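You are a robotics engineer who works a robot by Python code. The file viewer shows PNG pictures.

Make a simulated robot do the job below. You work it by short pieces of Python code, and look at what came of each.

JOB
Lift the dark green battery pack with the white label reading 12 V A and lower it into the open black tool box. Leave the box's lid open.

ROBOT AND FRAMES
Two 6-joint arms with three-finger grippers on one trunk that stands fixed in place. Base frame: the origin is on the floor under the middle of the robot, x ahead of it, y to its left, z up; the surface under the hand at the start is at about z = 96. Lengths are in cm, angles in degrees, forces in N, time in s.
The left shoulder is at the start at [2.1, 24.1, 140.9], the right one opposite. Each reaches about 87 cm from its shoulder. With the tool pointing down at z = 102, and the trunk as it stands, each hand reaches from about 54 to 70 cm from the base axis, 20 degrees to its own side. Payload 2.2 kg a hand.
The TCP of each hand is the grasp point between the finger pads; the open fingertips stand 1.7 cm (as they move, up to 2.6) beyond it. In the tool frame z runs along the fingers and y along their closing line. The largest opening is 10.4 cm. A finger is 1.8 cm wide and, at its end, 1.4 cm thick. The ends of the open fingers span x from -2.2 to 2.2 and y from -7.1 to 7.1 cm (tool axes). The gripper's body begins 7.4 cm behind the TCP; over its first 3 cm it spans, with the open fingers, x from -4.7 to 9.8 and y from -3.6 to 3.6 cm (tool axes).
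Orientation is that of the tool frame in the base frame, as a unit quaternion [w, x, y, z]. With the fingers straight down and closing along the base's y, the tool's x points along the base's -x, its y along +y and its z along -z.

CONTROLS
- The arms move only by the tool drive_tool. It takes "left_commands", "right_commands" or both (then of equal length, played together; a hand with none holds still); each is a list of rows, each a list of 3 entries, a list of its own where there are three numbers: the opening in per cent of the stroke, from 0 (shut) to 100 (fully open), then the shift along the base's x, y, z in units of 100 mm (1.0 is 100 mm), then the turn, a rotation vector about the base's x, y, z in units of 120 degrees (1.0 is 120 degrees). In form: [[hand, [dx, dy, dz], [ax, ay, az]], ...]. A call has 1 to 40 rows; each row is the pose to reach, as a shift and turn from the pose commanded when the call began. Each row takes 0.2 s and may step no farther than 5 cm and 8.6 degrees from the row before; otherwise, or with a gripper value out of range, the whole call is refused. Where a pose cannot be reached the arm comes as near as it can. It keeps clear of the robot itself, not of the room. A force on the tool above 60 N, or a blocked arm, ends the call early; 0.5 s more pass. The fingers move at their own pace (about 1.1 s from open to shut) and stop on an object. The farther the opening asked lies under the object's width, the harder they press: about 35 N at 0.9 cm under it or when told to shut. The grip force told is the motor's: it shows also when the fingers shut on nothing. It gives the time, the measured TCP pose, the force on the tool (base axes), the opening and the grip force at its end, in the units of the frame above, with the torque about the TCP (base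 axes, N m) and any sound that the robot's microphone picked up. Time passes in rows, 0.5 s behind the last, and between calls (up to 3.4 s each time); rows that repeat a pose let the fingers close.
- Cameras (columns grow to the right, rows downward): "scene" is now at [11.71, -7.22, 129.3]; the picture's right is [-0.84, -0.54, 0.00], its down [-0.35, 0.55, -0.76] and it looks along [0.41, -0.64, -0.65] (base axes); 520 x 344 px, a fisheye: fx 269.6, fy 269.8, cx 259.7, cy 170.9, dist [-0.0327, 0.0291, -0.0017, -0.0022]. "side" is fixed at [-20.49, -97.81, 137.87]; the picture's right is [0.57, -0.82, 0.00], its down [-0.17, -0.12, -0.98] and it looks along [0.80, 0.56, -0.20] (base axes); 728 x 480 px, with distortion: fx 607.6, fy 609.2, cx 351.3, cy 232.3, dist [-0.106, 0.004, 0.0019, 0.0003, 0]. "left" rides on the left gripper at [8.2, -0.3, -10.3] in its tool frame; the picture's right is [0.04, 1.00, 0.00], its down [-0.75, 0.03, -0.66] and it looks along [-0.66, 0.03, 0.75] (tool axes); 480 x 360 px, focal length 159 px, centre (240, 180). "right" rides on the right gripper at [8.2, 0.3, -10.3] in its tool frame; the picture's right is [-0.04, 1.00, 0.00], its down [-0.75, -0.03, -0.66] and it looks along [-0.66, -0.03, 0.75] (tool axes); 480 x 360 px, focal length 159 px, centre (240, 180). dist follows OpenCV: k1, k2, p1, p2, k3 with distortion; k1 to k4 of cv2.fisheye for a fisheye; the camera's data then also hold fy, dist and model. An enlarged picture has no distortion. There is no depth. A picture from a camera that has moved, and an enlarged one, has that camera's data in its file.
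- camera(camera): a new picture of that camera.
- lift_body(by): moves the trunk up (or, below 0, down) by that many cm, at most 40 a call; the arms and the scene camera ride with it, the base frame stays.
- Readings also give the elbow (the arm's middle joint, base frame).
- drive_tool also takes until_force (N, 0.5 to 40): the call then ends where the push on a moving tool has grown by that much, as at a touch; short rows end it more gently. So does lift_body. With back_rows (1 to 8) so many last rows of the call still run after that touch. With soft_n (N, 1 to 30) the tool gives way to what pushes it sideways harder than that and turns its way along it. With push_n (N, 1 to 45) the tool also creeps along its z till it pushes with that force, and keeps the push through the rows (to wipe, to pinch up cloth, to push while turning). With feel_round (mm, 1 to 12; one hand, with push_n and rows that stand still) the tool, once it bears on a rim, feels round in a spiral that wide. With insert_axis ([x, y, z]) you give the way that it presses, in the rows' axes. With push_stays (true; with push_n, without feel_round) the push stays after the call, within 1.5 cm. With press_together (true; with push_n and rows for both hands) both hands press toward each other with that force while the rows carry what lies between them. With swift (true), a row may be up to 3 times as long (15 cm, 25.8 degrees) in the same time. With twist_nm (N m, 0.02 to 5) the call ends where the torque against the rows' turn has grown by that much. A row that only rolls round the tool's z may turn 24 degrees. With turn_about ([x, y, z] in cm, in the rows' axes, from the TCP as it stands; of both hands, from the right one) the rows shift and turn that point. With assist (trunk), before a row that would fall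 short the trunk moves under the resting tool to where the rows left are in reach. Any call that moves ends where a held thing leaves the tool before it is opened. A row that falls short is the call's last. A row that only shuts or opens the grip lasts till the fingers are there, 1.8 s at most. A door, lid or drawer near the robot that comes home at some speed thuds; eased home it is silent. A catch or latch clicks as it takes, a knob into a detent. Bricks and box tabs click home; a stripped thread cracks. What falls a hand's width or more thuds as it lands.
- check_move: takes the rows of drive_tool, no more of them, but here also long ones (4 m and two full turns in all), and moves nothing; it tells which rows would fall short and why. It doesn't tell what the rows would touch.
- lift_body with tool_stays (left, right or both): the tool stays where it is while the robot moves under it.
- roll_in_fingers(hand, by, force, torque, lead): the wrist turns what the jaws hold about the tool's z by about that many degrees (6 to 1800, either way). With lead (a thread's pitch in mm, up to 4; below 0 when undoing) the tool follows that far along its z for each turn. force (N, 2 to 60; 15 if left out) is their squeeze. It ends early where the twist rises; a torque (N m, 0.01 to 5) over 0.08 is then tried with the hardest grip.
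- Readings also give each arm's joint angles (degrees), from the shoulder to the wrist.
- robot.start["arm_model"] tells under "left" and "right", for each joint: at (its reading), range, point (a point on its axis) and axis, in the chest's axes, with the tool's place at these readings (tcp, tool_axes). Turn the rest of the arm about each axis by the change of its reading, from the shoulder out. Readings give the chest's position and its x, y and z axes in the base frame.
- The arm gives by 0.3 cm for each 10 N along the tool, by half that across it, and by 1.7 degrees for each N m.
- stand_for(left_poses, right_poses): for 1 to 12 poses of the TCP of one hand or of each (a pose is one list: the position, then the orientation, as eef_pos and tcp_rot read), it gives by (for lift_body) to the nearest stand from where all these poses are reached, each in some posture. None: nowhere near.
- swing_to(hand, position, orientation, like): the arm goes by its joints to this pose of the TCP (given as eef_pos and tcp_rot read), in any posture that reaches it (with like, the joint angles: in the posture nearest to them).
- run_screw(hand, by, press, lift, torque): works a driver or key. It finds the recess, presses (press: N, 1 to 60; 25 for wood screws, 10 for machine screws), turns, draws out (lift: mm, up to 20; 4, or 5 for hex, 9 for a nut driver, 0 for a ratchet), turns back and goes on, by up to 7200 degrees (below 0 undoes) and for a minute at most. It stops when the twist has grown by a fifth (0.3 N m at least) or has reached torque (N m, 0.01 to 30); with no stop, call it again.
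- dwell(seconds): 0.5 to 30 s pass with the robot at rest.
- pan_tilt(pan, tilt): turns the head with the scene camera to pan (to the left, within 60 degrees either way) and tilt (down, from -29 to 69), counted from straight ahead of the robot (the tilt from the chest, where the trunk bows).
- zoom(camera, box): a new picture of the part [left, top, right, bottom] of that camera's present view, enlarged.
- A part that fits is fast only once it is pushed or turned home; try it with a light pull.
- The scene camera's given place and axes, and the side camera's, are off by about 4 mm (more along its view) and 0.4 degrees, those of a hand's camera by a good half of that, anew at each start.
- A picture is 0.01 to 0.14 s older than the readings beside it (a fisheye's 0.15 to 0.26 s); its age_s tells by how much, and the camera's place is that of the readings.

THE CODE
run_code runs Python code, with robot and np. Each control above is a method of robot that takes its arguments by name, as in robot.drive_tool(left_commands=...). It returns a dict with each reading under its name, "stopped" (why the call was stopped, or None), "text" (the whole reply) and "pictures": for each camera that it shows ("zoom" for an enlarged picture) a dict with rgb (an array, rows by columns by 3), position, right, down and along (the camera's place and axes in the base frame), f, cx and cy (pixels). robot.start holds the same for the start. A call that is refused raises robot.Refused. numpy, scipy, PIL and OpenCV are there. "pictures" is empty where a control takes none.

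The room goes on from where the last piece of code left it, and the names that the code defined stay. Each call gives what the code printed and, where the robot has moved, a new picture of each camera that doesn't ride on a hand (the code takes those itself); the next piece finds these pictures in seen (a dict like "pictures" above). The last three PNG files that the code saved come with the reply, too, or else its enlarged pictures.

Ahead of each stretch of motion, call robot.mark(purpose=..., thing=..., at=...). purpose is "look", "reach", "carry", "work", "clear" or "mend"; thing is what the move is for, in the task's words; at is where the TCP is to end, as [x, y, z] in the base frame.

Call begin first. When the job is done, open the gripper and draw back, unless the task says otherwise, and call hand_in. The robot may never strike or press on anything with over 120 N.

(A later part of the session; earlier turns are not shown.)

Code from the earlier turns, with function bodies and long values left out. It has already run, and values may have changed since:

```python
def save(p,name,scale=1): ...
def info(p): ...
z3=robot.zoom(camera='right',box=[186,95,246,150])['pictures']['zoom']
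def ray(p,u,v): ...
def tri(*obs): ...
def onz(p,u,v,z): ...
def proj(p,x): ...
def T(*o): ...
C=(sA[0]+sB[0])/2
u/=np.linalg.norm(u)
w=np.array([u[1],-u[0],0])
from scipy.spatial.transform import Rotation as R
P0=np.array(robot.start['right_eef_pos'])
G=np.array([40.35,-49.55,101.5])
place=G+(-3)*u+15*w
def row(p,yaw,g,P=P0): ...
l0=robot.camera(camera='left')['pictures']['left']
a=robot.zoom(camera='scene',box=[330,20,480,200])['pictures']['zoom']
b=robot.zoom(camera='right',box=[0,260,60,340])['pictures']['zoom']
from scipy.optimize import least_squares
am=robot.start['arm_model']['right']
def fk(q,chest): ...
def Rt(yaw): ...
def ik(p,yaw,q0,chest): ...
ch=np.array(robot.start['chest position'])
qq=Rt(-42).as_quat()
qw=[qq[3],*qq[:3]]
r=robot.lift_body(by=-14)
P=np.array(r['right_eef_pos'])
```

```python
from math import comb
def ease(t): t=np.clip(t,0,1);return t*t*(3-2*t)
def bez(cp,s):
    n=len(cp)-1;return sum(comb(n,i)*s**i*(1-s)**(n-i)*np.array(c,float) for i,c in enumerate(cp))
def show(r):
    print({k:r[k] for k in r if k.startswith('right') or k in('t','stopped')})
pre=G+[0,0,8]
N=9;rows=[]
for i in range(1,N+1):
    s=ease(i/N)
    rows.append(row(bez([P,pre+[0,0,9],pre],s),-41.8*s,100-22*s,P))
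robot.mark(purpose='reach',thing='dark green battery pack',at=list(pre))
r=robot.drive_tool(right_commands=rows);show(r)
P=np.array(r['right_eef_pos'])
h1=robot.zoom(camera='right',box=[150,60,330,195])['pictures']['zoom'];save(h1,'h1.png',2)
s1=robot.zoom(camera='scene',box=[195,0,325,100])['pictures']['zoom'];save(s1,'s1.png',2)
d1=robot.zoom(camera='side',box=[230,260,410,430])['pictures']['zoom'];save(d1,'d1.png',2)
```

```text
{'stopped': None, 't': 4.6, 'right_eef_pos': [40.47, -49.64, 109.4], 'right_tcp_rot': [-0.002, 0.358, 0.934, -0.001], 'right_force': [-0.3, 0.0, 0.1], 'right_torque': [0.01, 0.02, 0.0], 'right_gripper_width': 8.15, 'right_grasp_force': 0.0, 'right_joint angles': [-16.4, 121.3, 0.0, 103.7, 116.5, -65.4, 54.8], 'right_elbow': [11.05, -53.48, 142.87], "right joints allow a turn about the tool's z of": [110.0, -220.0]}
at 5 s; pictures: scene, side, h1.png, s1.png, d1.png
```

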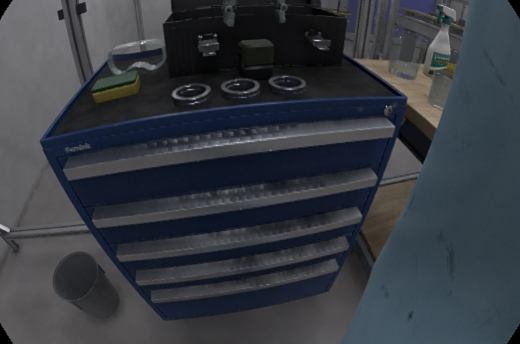

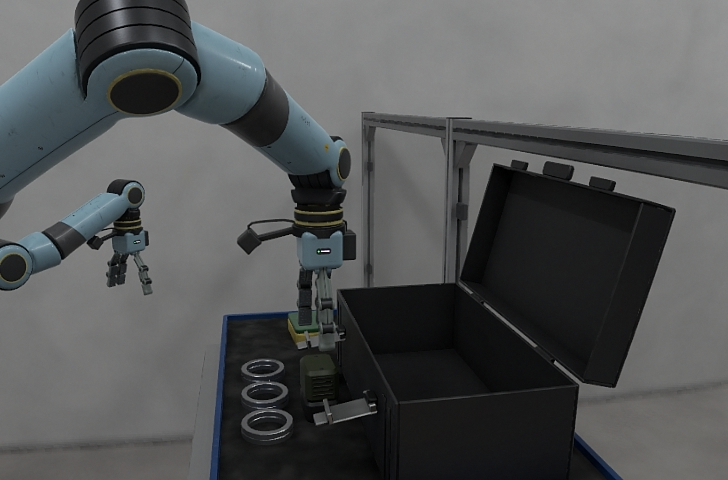

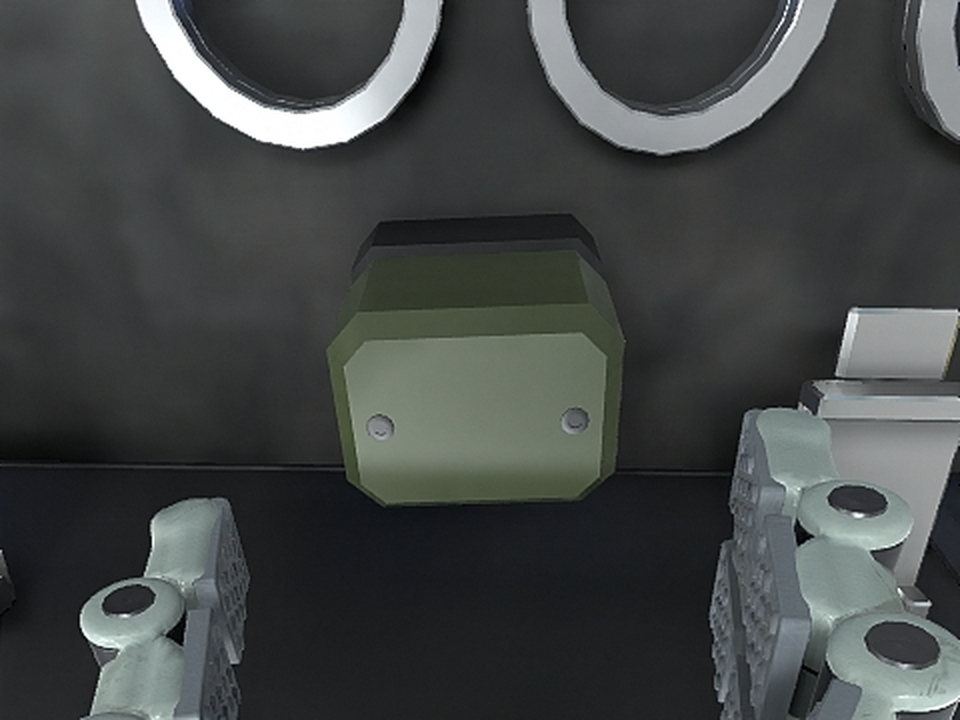

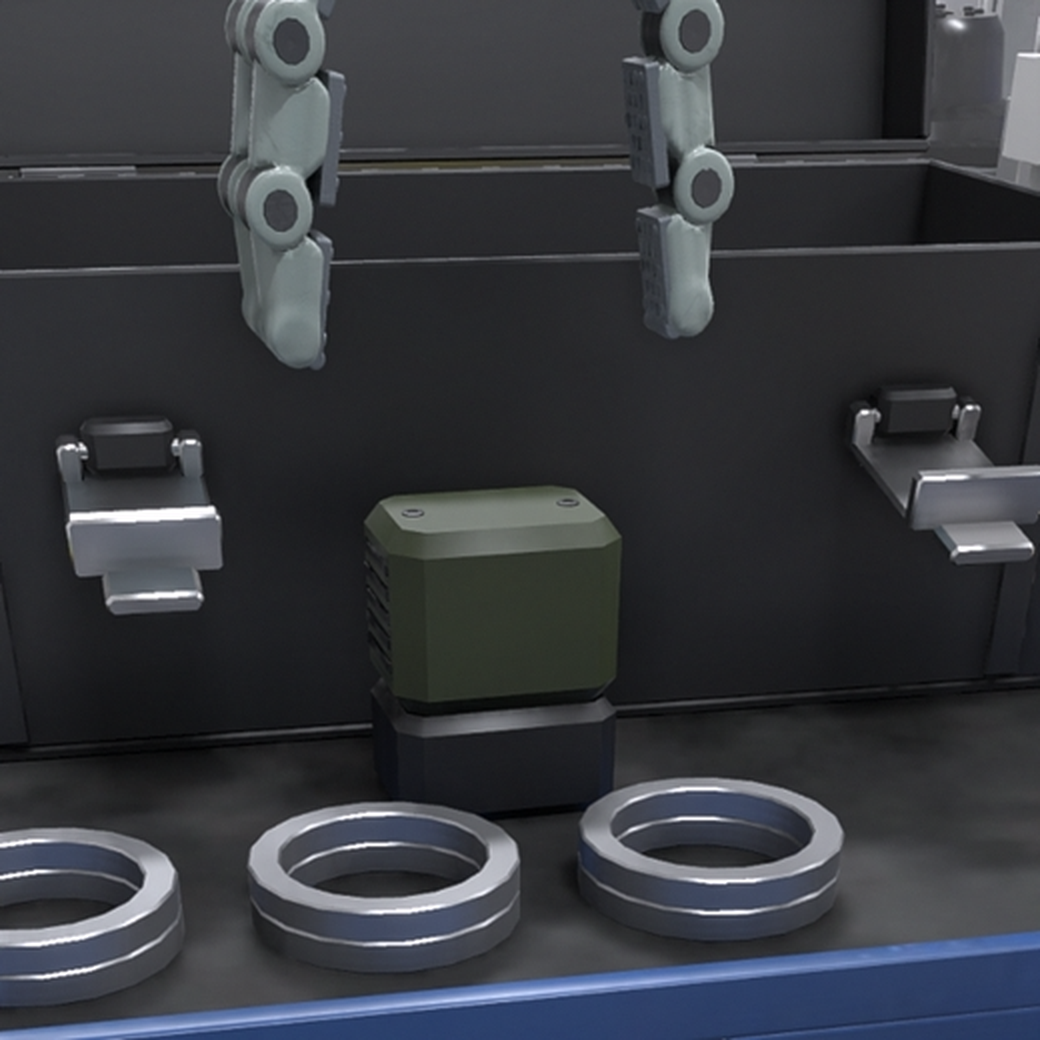

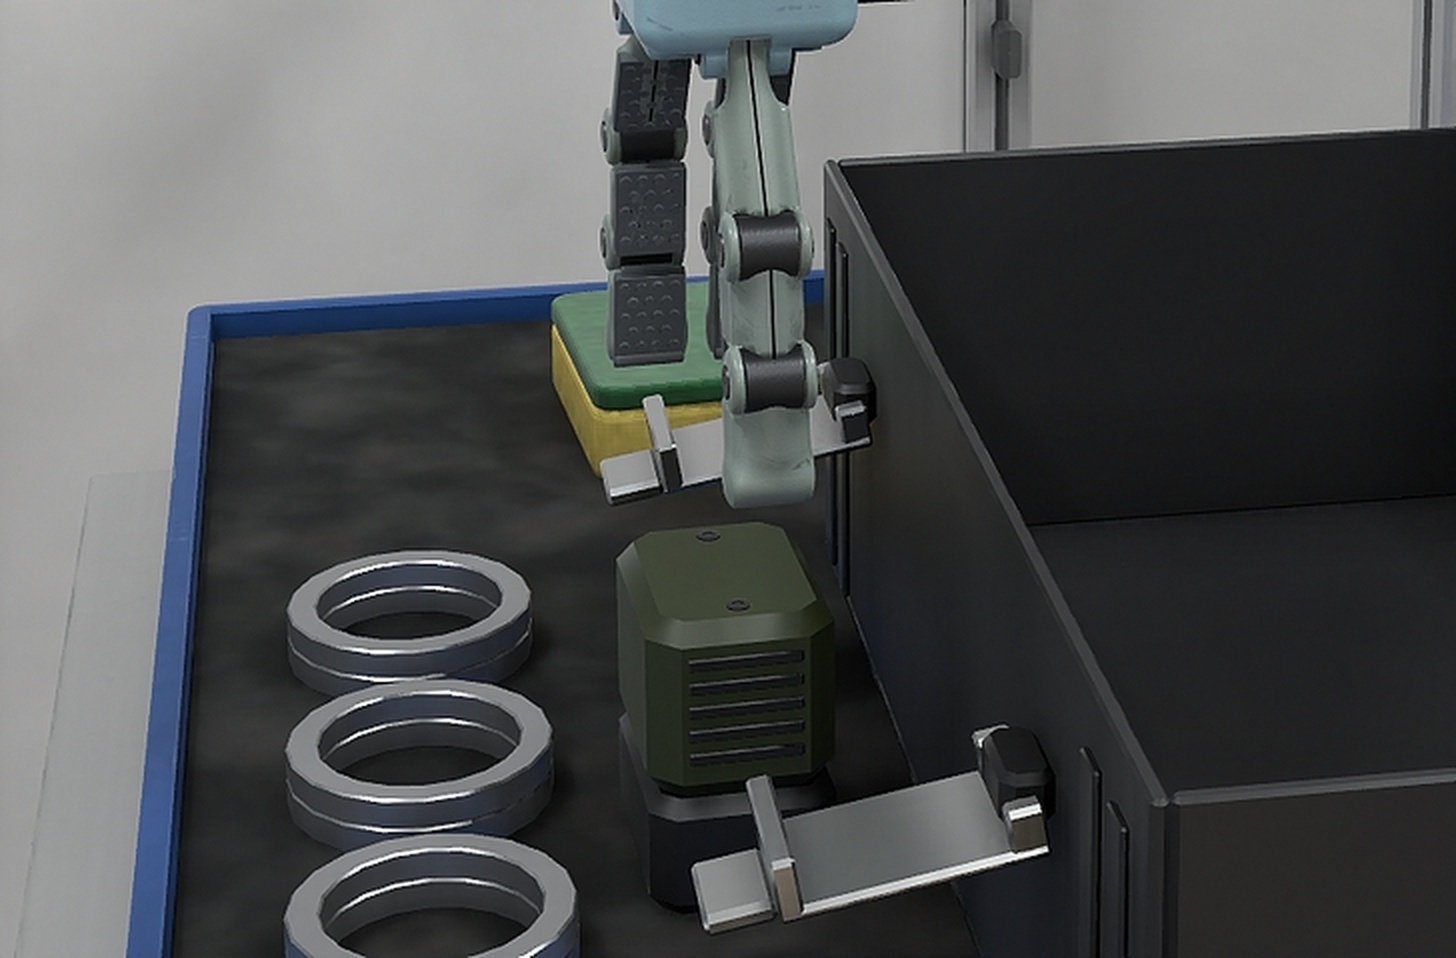

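```python
A=T((h1,574,421),(z3,551,479),(s1,413,513),(d1,708,536));B=T((h1,380,428),(z3,386,357),(s1,567,502),(d1,738,605))
print(A,B)
A2=onz(h1,574/2,421/2,103.65);B2=onz(h1,190,214,103.65);print(A2,B2,(A2+B2)/2,np.degrees(np.arctan2(*(A2-B2)[[1,0]])))
print(T((h1,574,421),(z3,551,479)),T((h1,380,428),(z3,386,357)))
L=T((h1,812,382),(s1,215,510));print(L,(L[0]-G)@u,(L[0]-G)@w)
print(2*proj(d1,P-4.9*np.array([.669,.743,0])-[0,0,1.9]))
d2=robot.zoom(camera='side',box=[220,190,420,330])['pictures']['zoom'];save(d2,'d2.png',1.5)
```

```text
(array([ 41.65, -48.1 , 103.57]), [0.14, 0.38, 0.29, 0.13]) (array([ 38.94, -51.14, 103.55]), [0.05, 0.33, 0.32, 0.13])
[ 41.54 -48.19 103.65] [ 38.89 -51.14 103.65] [ 40.215 -49.665 103.65 ] 48.06648550112594
(array([ 40.12, -47.26, 107.23]), [0.14, 0.14]) (array([ 38.55, -50.54, 105.03]), [0.04, 0.04])
(array([ 44.25, -44.17, 103.86]), [0.22, 0.22]) 6.56569554256249 -1.0227619676029105
[758.10951184 495.56641672]
at 5 s; pictures: d2.png
```

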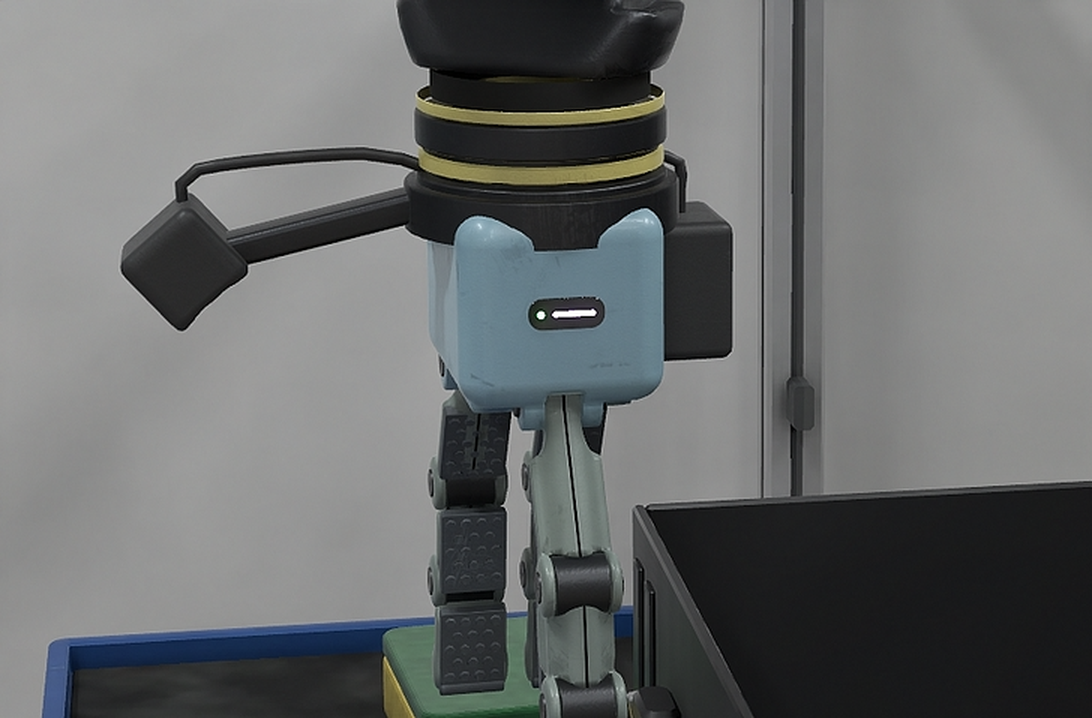

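```python
G=np.array([40.22,-49.62,101.5])
N=6;rows=[]
for i in range(1,N+1):
    s=ease(i/N);p=P+(G-P)*s;p[:2]=(P+(G-P)*ease(2*i/N))[:2]
    rows.append(row(p,0,74,P))
robot.mark(purpose='reach',thing='dark green battery pack',at=list(G))
r=robot.drive_tool(right_commands=rows);show(r)
if r['stopped'] is None and np.linalg.norm(r['right_force'])<3 and np.linalg.norm(np.array(r['right_eef_pos'])-G)<0.45:
    r=robot.drive_tool(right_commands=[[45,[0,0,0],[0,0,0]]]);show(r)
P=np.array(r['right_eef_pos'])
h2=robot.zoom(camera='right',box=[130,90,350,255])['pictures']['zoom'];save(h2,'h2.png',2)
s2=robot.zoom(camera='scene',box=[195,0,325,100])['pictures']['zoom'];save(s2,'s2.png',2)
```

```text
{'stopped': None, 't': 6.3, 'right_eef_pos': [40.16, -49.46, 101.55], 'right_tcp_rot': [-0.001, 0.357, 0.934, -0.001], 'right_force': [0.8, -0.3, 0.4], 'right_torque': [0.01, -0.04, -0.01], 'right_gripper_width': 7.65, 'right_grasp_force': 0.0, 'right_joint angles': [-27.8, 120.6, 0.0, 104.3, 112.3, -54.3, 57.1], 'right_elbow': [13.91, -53.55, 140.53], "right joints allow a turn about the tool's z of": [110.0, -230.0]}
{'stopped': None, 't': 7.1, 'right_eef_pos': [40.12, -49.4, 101.52], 'right_tcp_rot': [-0.002, 0.357, 0.934, 0.0], 'right_force': [0.0, -0.5, -0.4], 'right_mean force': [-0.1, 0.12, -0.17], 'right_torque': [0.01, 0.01, 0.05], 'right_gripper_width': 6.35, 'right_grasp_force': 33.2, 'right_joint angles': [-28.1, 120.8, 0.0, 104.2, 112.5, -54.0, 57.0], 'right_elbow': [14.16, -53.43, 140.76], "right joints allow a turn about the tool's z of": [110.0, -230.0]}
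at 7 s; pictures: scene, side, h2.png, s2.png
```

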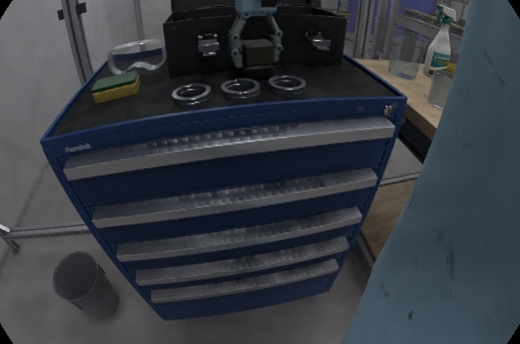

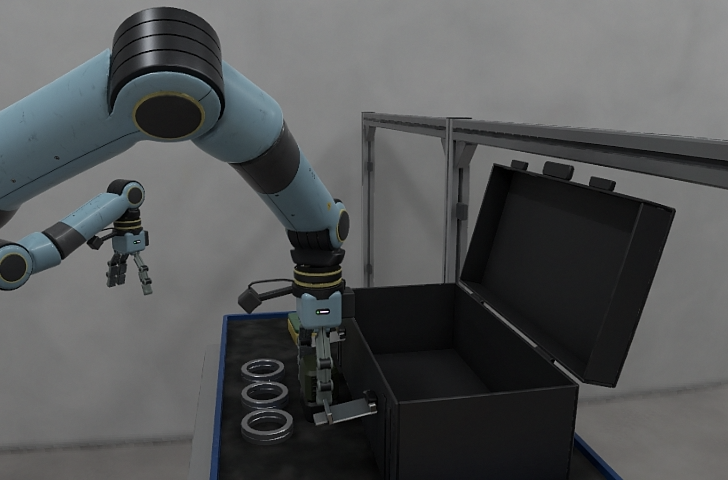

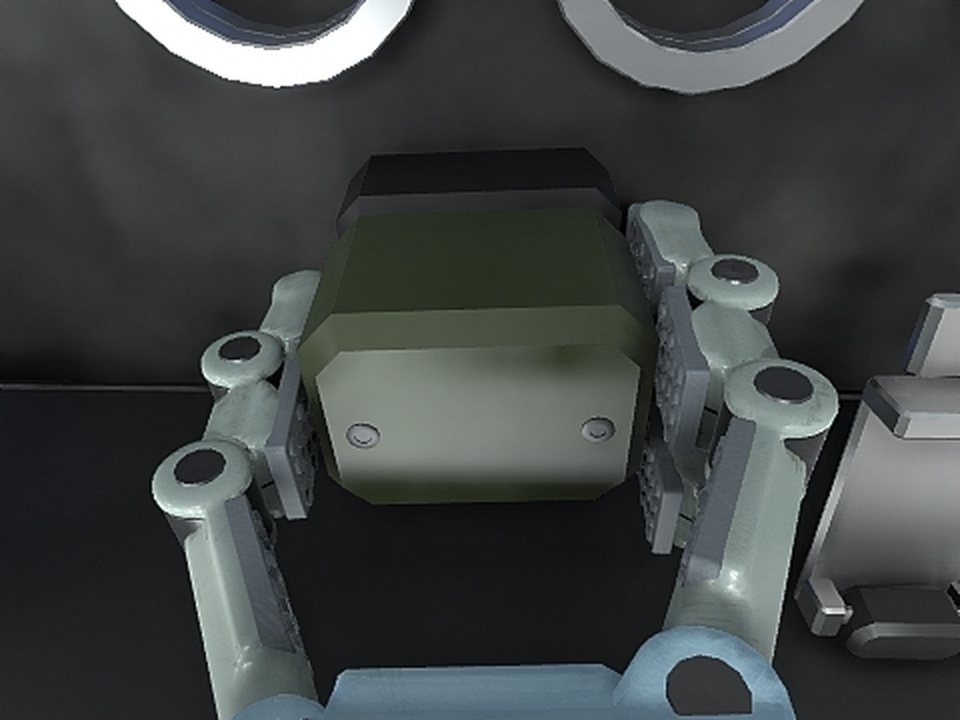

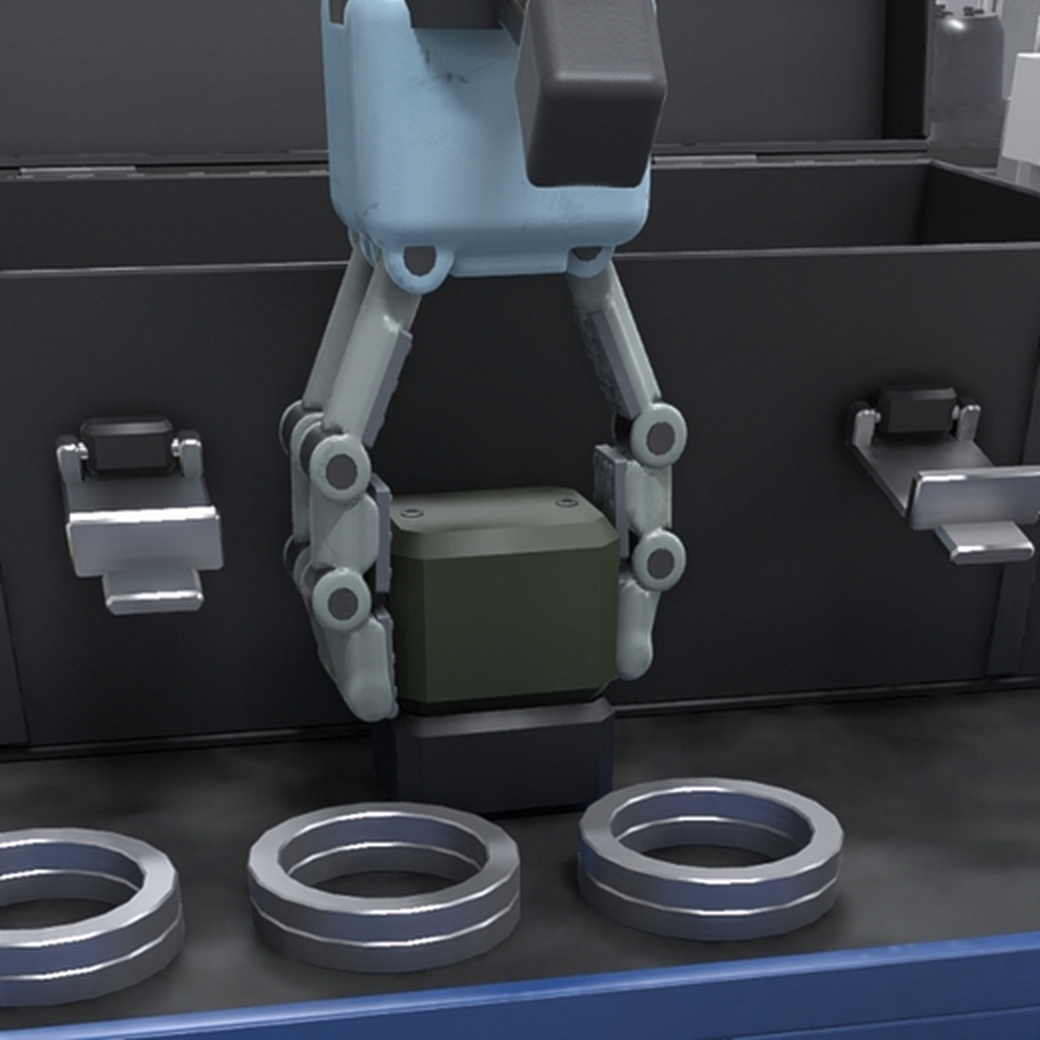

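```python
place=C+(-2)*u+15.3*w;place[2]=103.6
hz=place-P;hz[2]=0
path=[P+[0,0,z] for z in np.linspace(0,112-P[2],40)]
for a_ in np.linspace(0,np.pi,80)[1:]:
    p=P+hz*(1-np.cos(a_))/2;p[2]=112+6*np.sin(a_);path.append(p)
for z in np.linspace(112,place[2],40)[1:]: path.append(np.r_[place[:2],z])
path=np.array(path);sl=np.r_[0,np.cumsum(np.linalg.norm(np.diff(path,axis=0),axis=1))]
N=20
rows=[row([np.interp(ease(i/N)*sl[-1],sl,path[:,k]) for k in range(3)],0,45,P) for i in range(1,N+1)]
c=robot.check_move(right_commands=rows)['text'];print(c)
if 'every row' in c:
    robot.mark(purpose='carry',thing='dark green battery pack',at=[place[0],place[1],101.8])
    r=robot.drive_tool(right_commands=rows);show(r)
    P=np.array(r['right_eef_pos'])
    h3=robot.zoom(camera='right',box=[130,90,350,255])['pictures']['zoom'];save(h3,'h3.png',2)
    d3=robot.zoom(camera='side',box=[220,230,600,480])['pictures']['zoom'];save(d3,'d3.png',1.5)
```

```text
every row is in reach
{'stopped': None, 't': 12.4, 'right_eef_pos': [49.73, -61.91, 103.64], 'right_tcp_rot': [-0.001, 0.358, 0.934, 0.0], 'right_force': [0.2, 0.4, -3.1], 'right_torque': [0.02, 0.01, 0.01], 'right_gripper_width': 6.35, 'right_grasp_force': 33.8, 'right_joint angles': [-52.4, 134.4, 0.0, 60.0, 151.1, -60.3, 17.6], 'right_elbow': [23.96, -48.62, 138.36], "right joints allow a turn about the tool's z of": [150.0, -190.0]}
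at 12 s; pictures: scene, side, h3.png, d3.png
```

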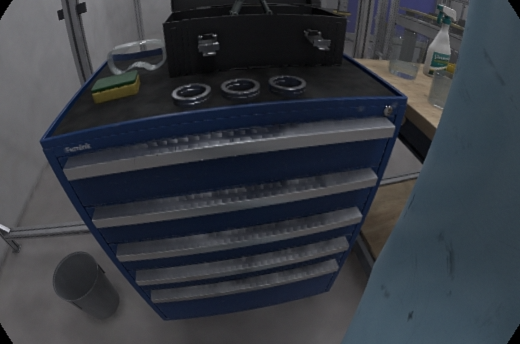

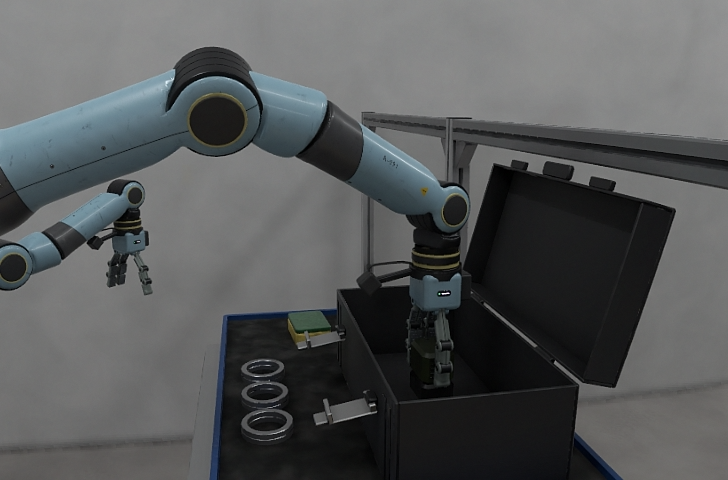

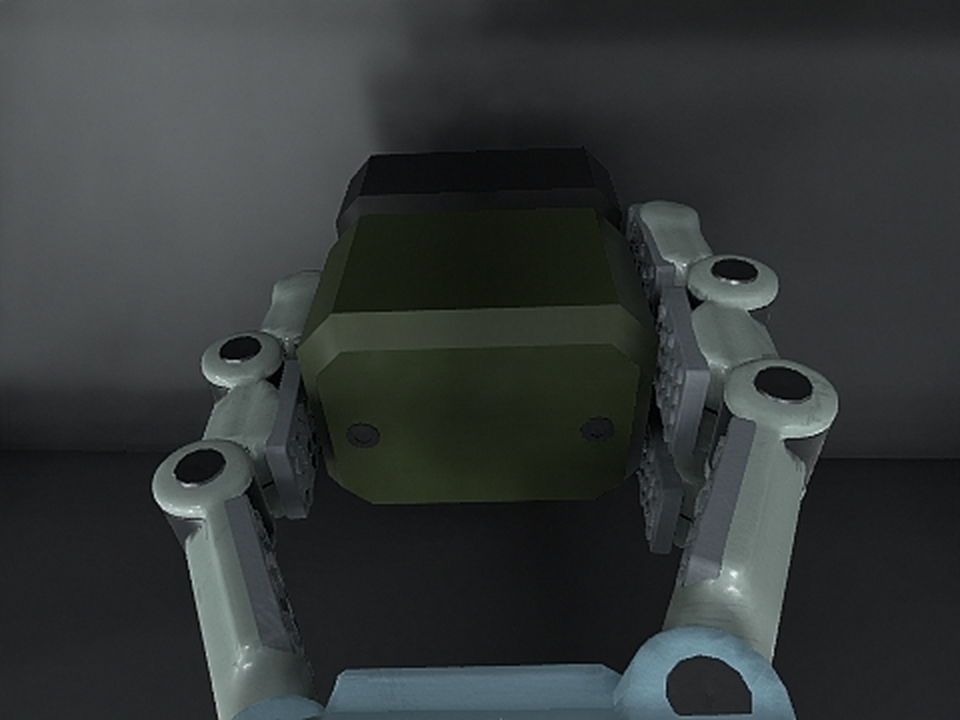

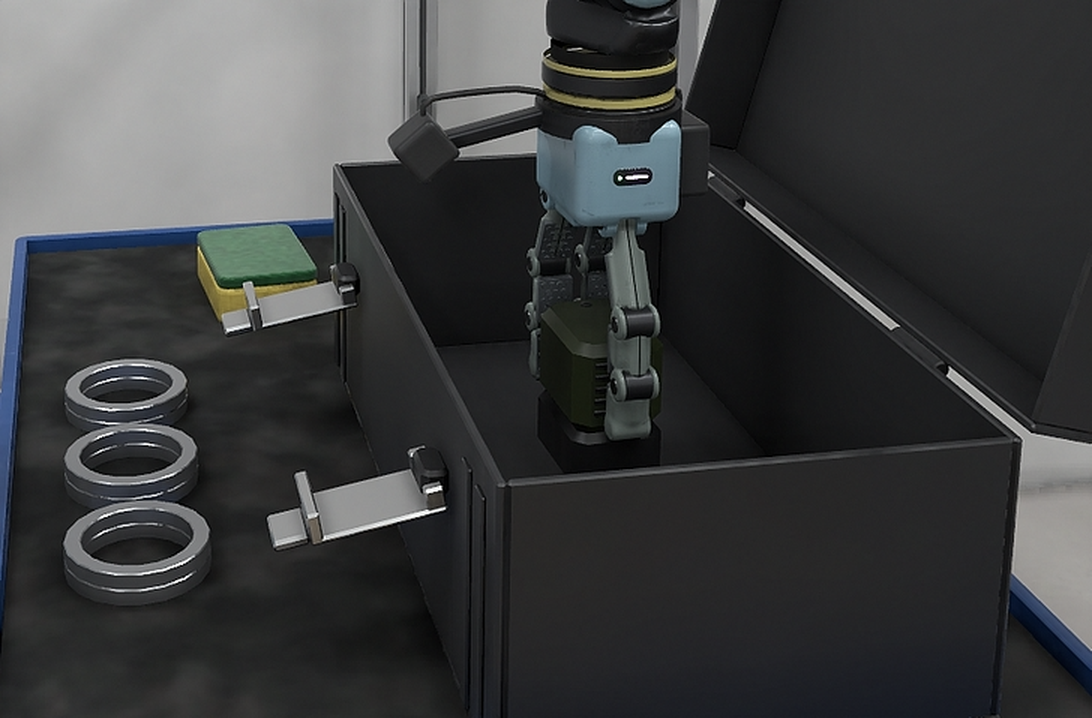

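```python
robot.mark(purpose='carry',thing='dark green battery pack',at=[P[0],P[1],101.8])
rows=[[45,[0,0,-d/10],[0,0,0]] for d in [0.45,0.9,1.2,1.45,1.65,1.85,2.05,2.25,2.45]]
r=robot.drive_tool(right_commands=rows,until_force=3);show(r)
P=np.array(r['right_eef_pos'])
```

```text
{'stopped': "stopped in row 8 (right hand): the force on the tool changed by as much as was asked; the commanded pose now lies on the row's line, as far along as the tool got", 't': 14.5, 'right_eef_pos': [49.65, -61.88, 101.84], 'right_tcp_rot': [-0.001, 0.358, 0.934, 0.0], 'right_force': [-0.9, 0.5, -2.2], 'right_torque': [0.04, -0.02, 0.02], 'right_gripper_width': 6.35, 'right_grasp_force': 33.8, 'right_joint angles': [-54.7, 134.6, 0.0, 59.7, 152.4, -58.4, 16.9], 'right_elbow': [24.69, -48.66, 137.67], "right joints allow a turn about the tool's z of": [150.0, -190.0]}
at 14 s; pictures: scene, side
```

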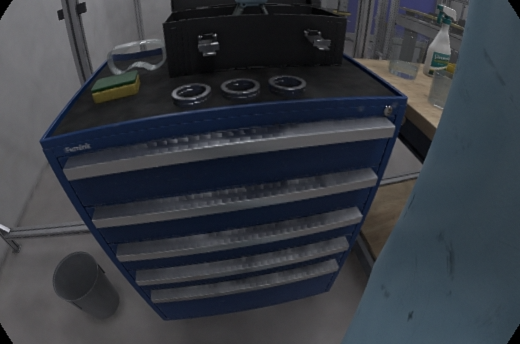

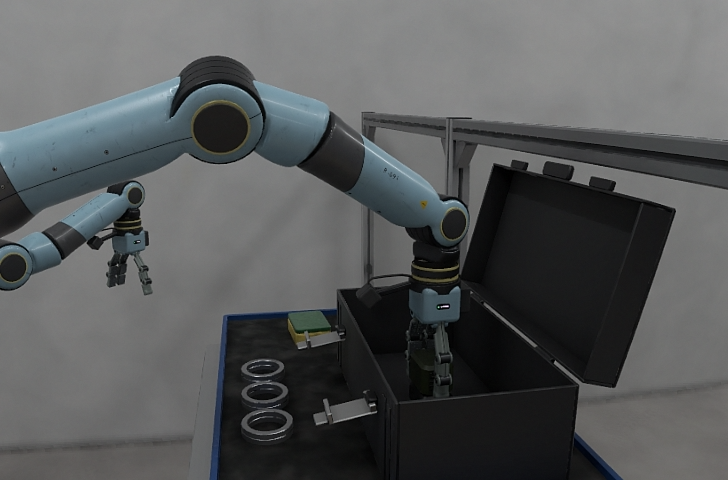

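```python
end=P+[0,0,21]-6*w
robot.mark(purpose='clear',thing='dark green battery pack',at=list(end))
r=robot.drive_tool(right_commands=[[88,[0,0,0],[0,0,0]]]);show(r)
if r['right_gripper_width']>8:
    N=10
    rows=[row(bez([P,P+[0,0,10],P+[0,0,17],end],ease(i/N)),0,min(100,88+3*i),P) for i in range(1,N+1)]
    r=robot.drive_tool(right_commands=rows);show(r)
h4=robot.zoom(camera='right',box=[110,40,370,235])['pictures']['zoom'];save(h4,'h4.png',2)
d4=robot.zoom(camera='side',box=[300,130,700,480])['pictures']['zoom'];save(d4,'d4.png',2)
```

```text
{'stopped': None, 't': 15.2, 'right_eef_pos': [49.69, -61.85, 101.86], 'right_tcp_rot': [-0.001, 0.358, 0.934, 0.0], 'right_force': [0.6, 0.7, -0.3], 'right_mean force': [0.17, 0.06, -0.8], 'right_torque': [0.0, -0.01, -0.03], 'right_gripper_width': 9.12, 'right_grasp_force': 0.1, 'right_joint angles': [-54.8, 134.6, 0.0, 59.6, 152.5, -58.5, 16.9], 'right_elbow': [24.68, -48.39, 137.46], "right joints allow a turn about the tool's z of": [150.0, -190.0]}
{'stopped': None, 't': 17.6, 'right_eef_pos': [45.46, -57.67, 122.84], 'right_tcp_rot': [0.0, 0.358, 0.934, 0.001], 'right_force': [0.3, -0.6, -0.7], 'right_torque': [-0.01, -0.02, -0.02], 'right_gripper_width': 10.38, 'right_grasp_force': 0.0, 'right_joint angles': [-21.4, 134.4, 0.0, 72.3, 138.0, -79.5, 29.1], 'right_elbow': [15.19, -48.44, 147.83], "right joints allow a turn about the tool's z of": [140.0, -200.0]}
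at 18 s; pictures: scene, side, h4.png, d4.png
```

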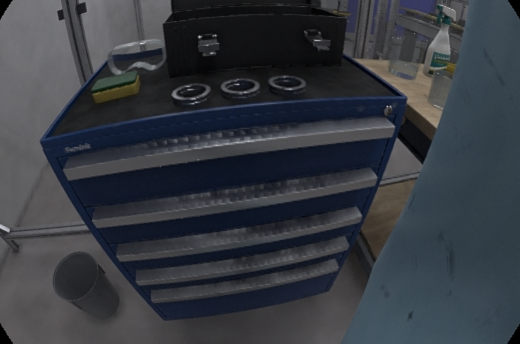

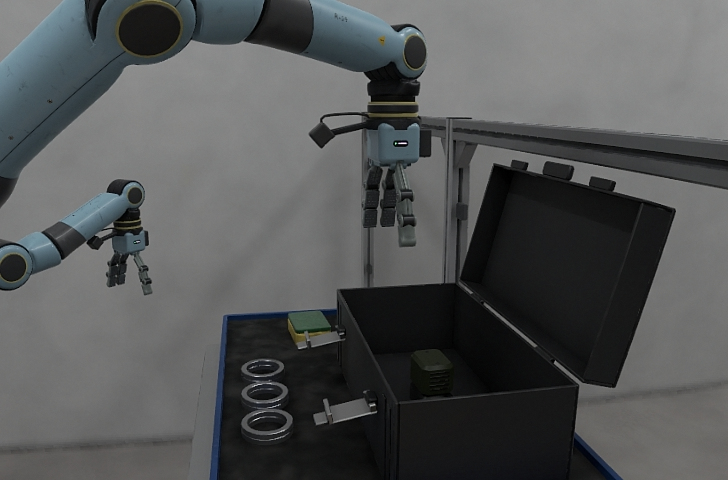

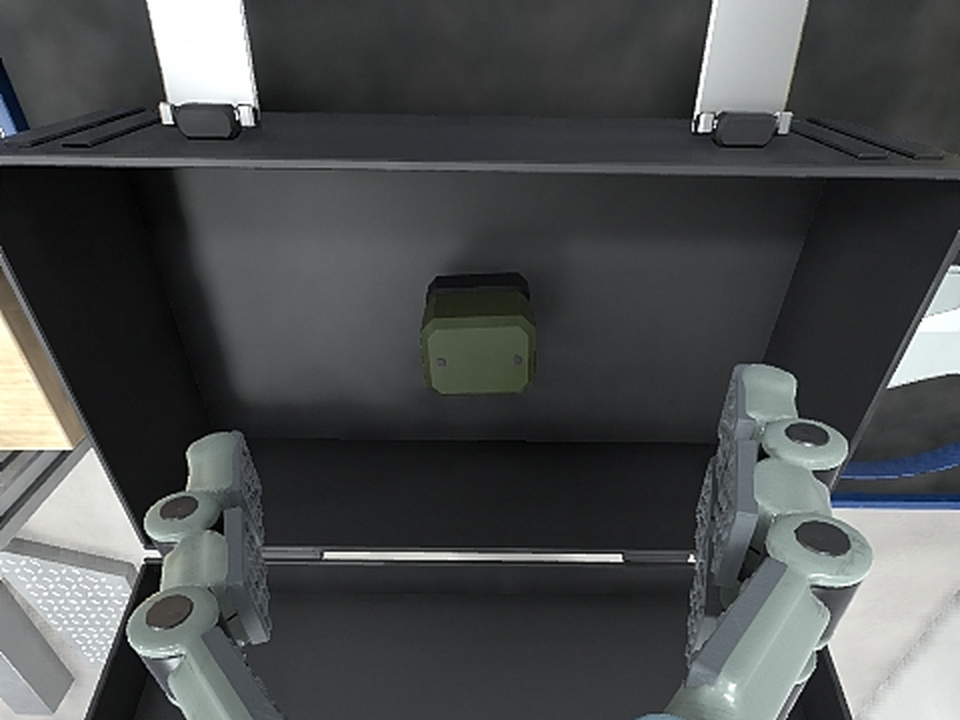

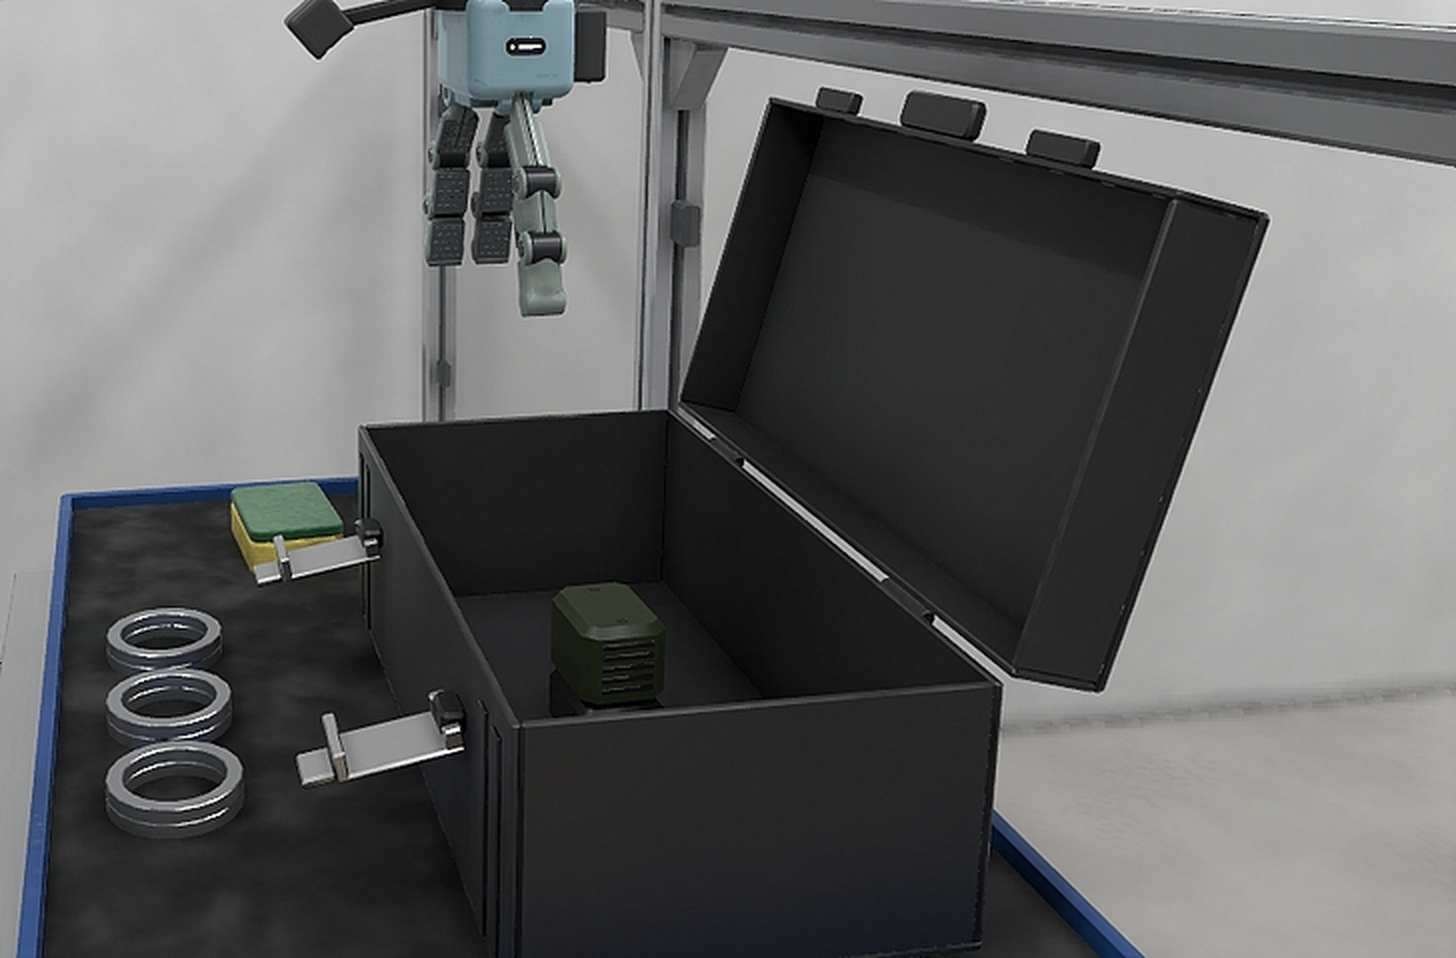

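Request:
hand_in()

```text
Handed in.
```

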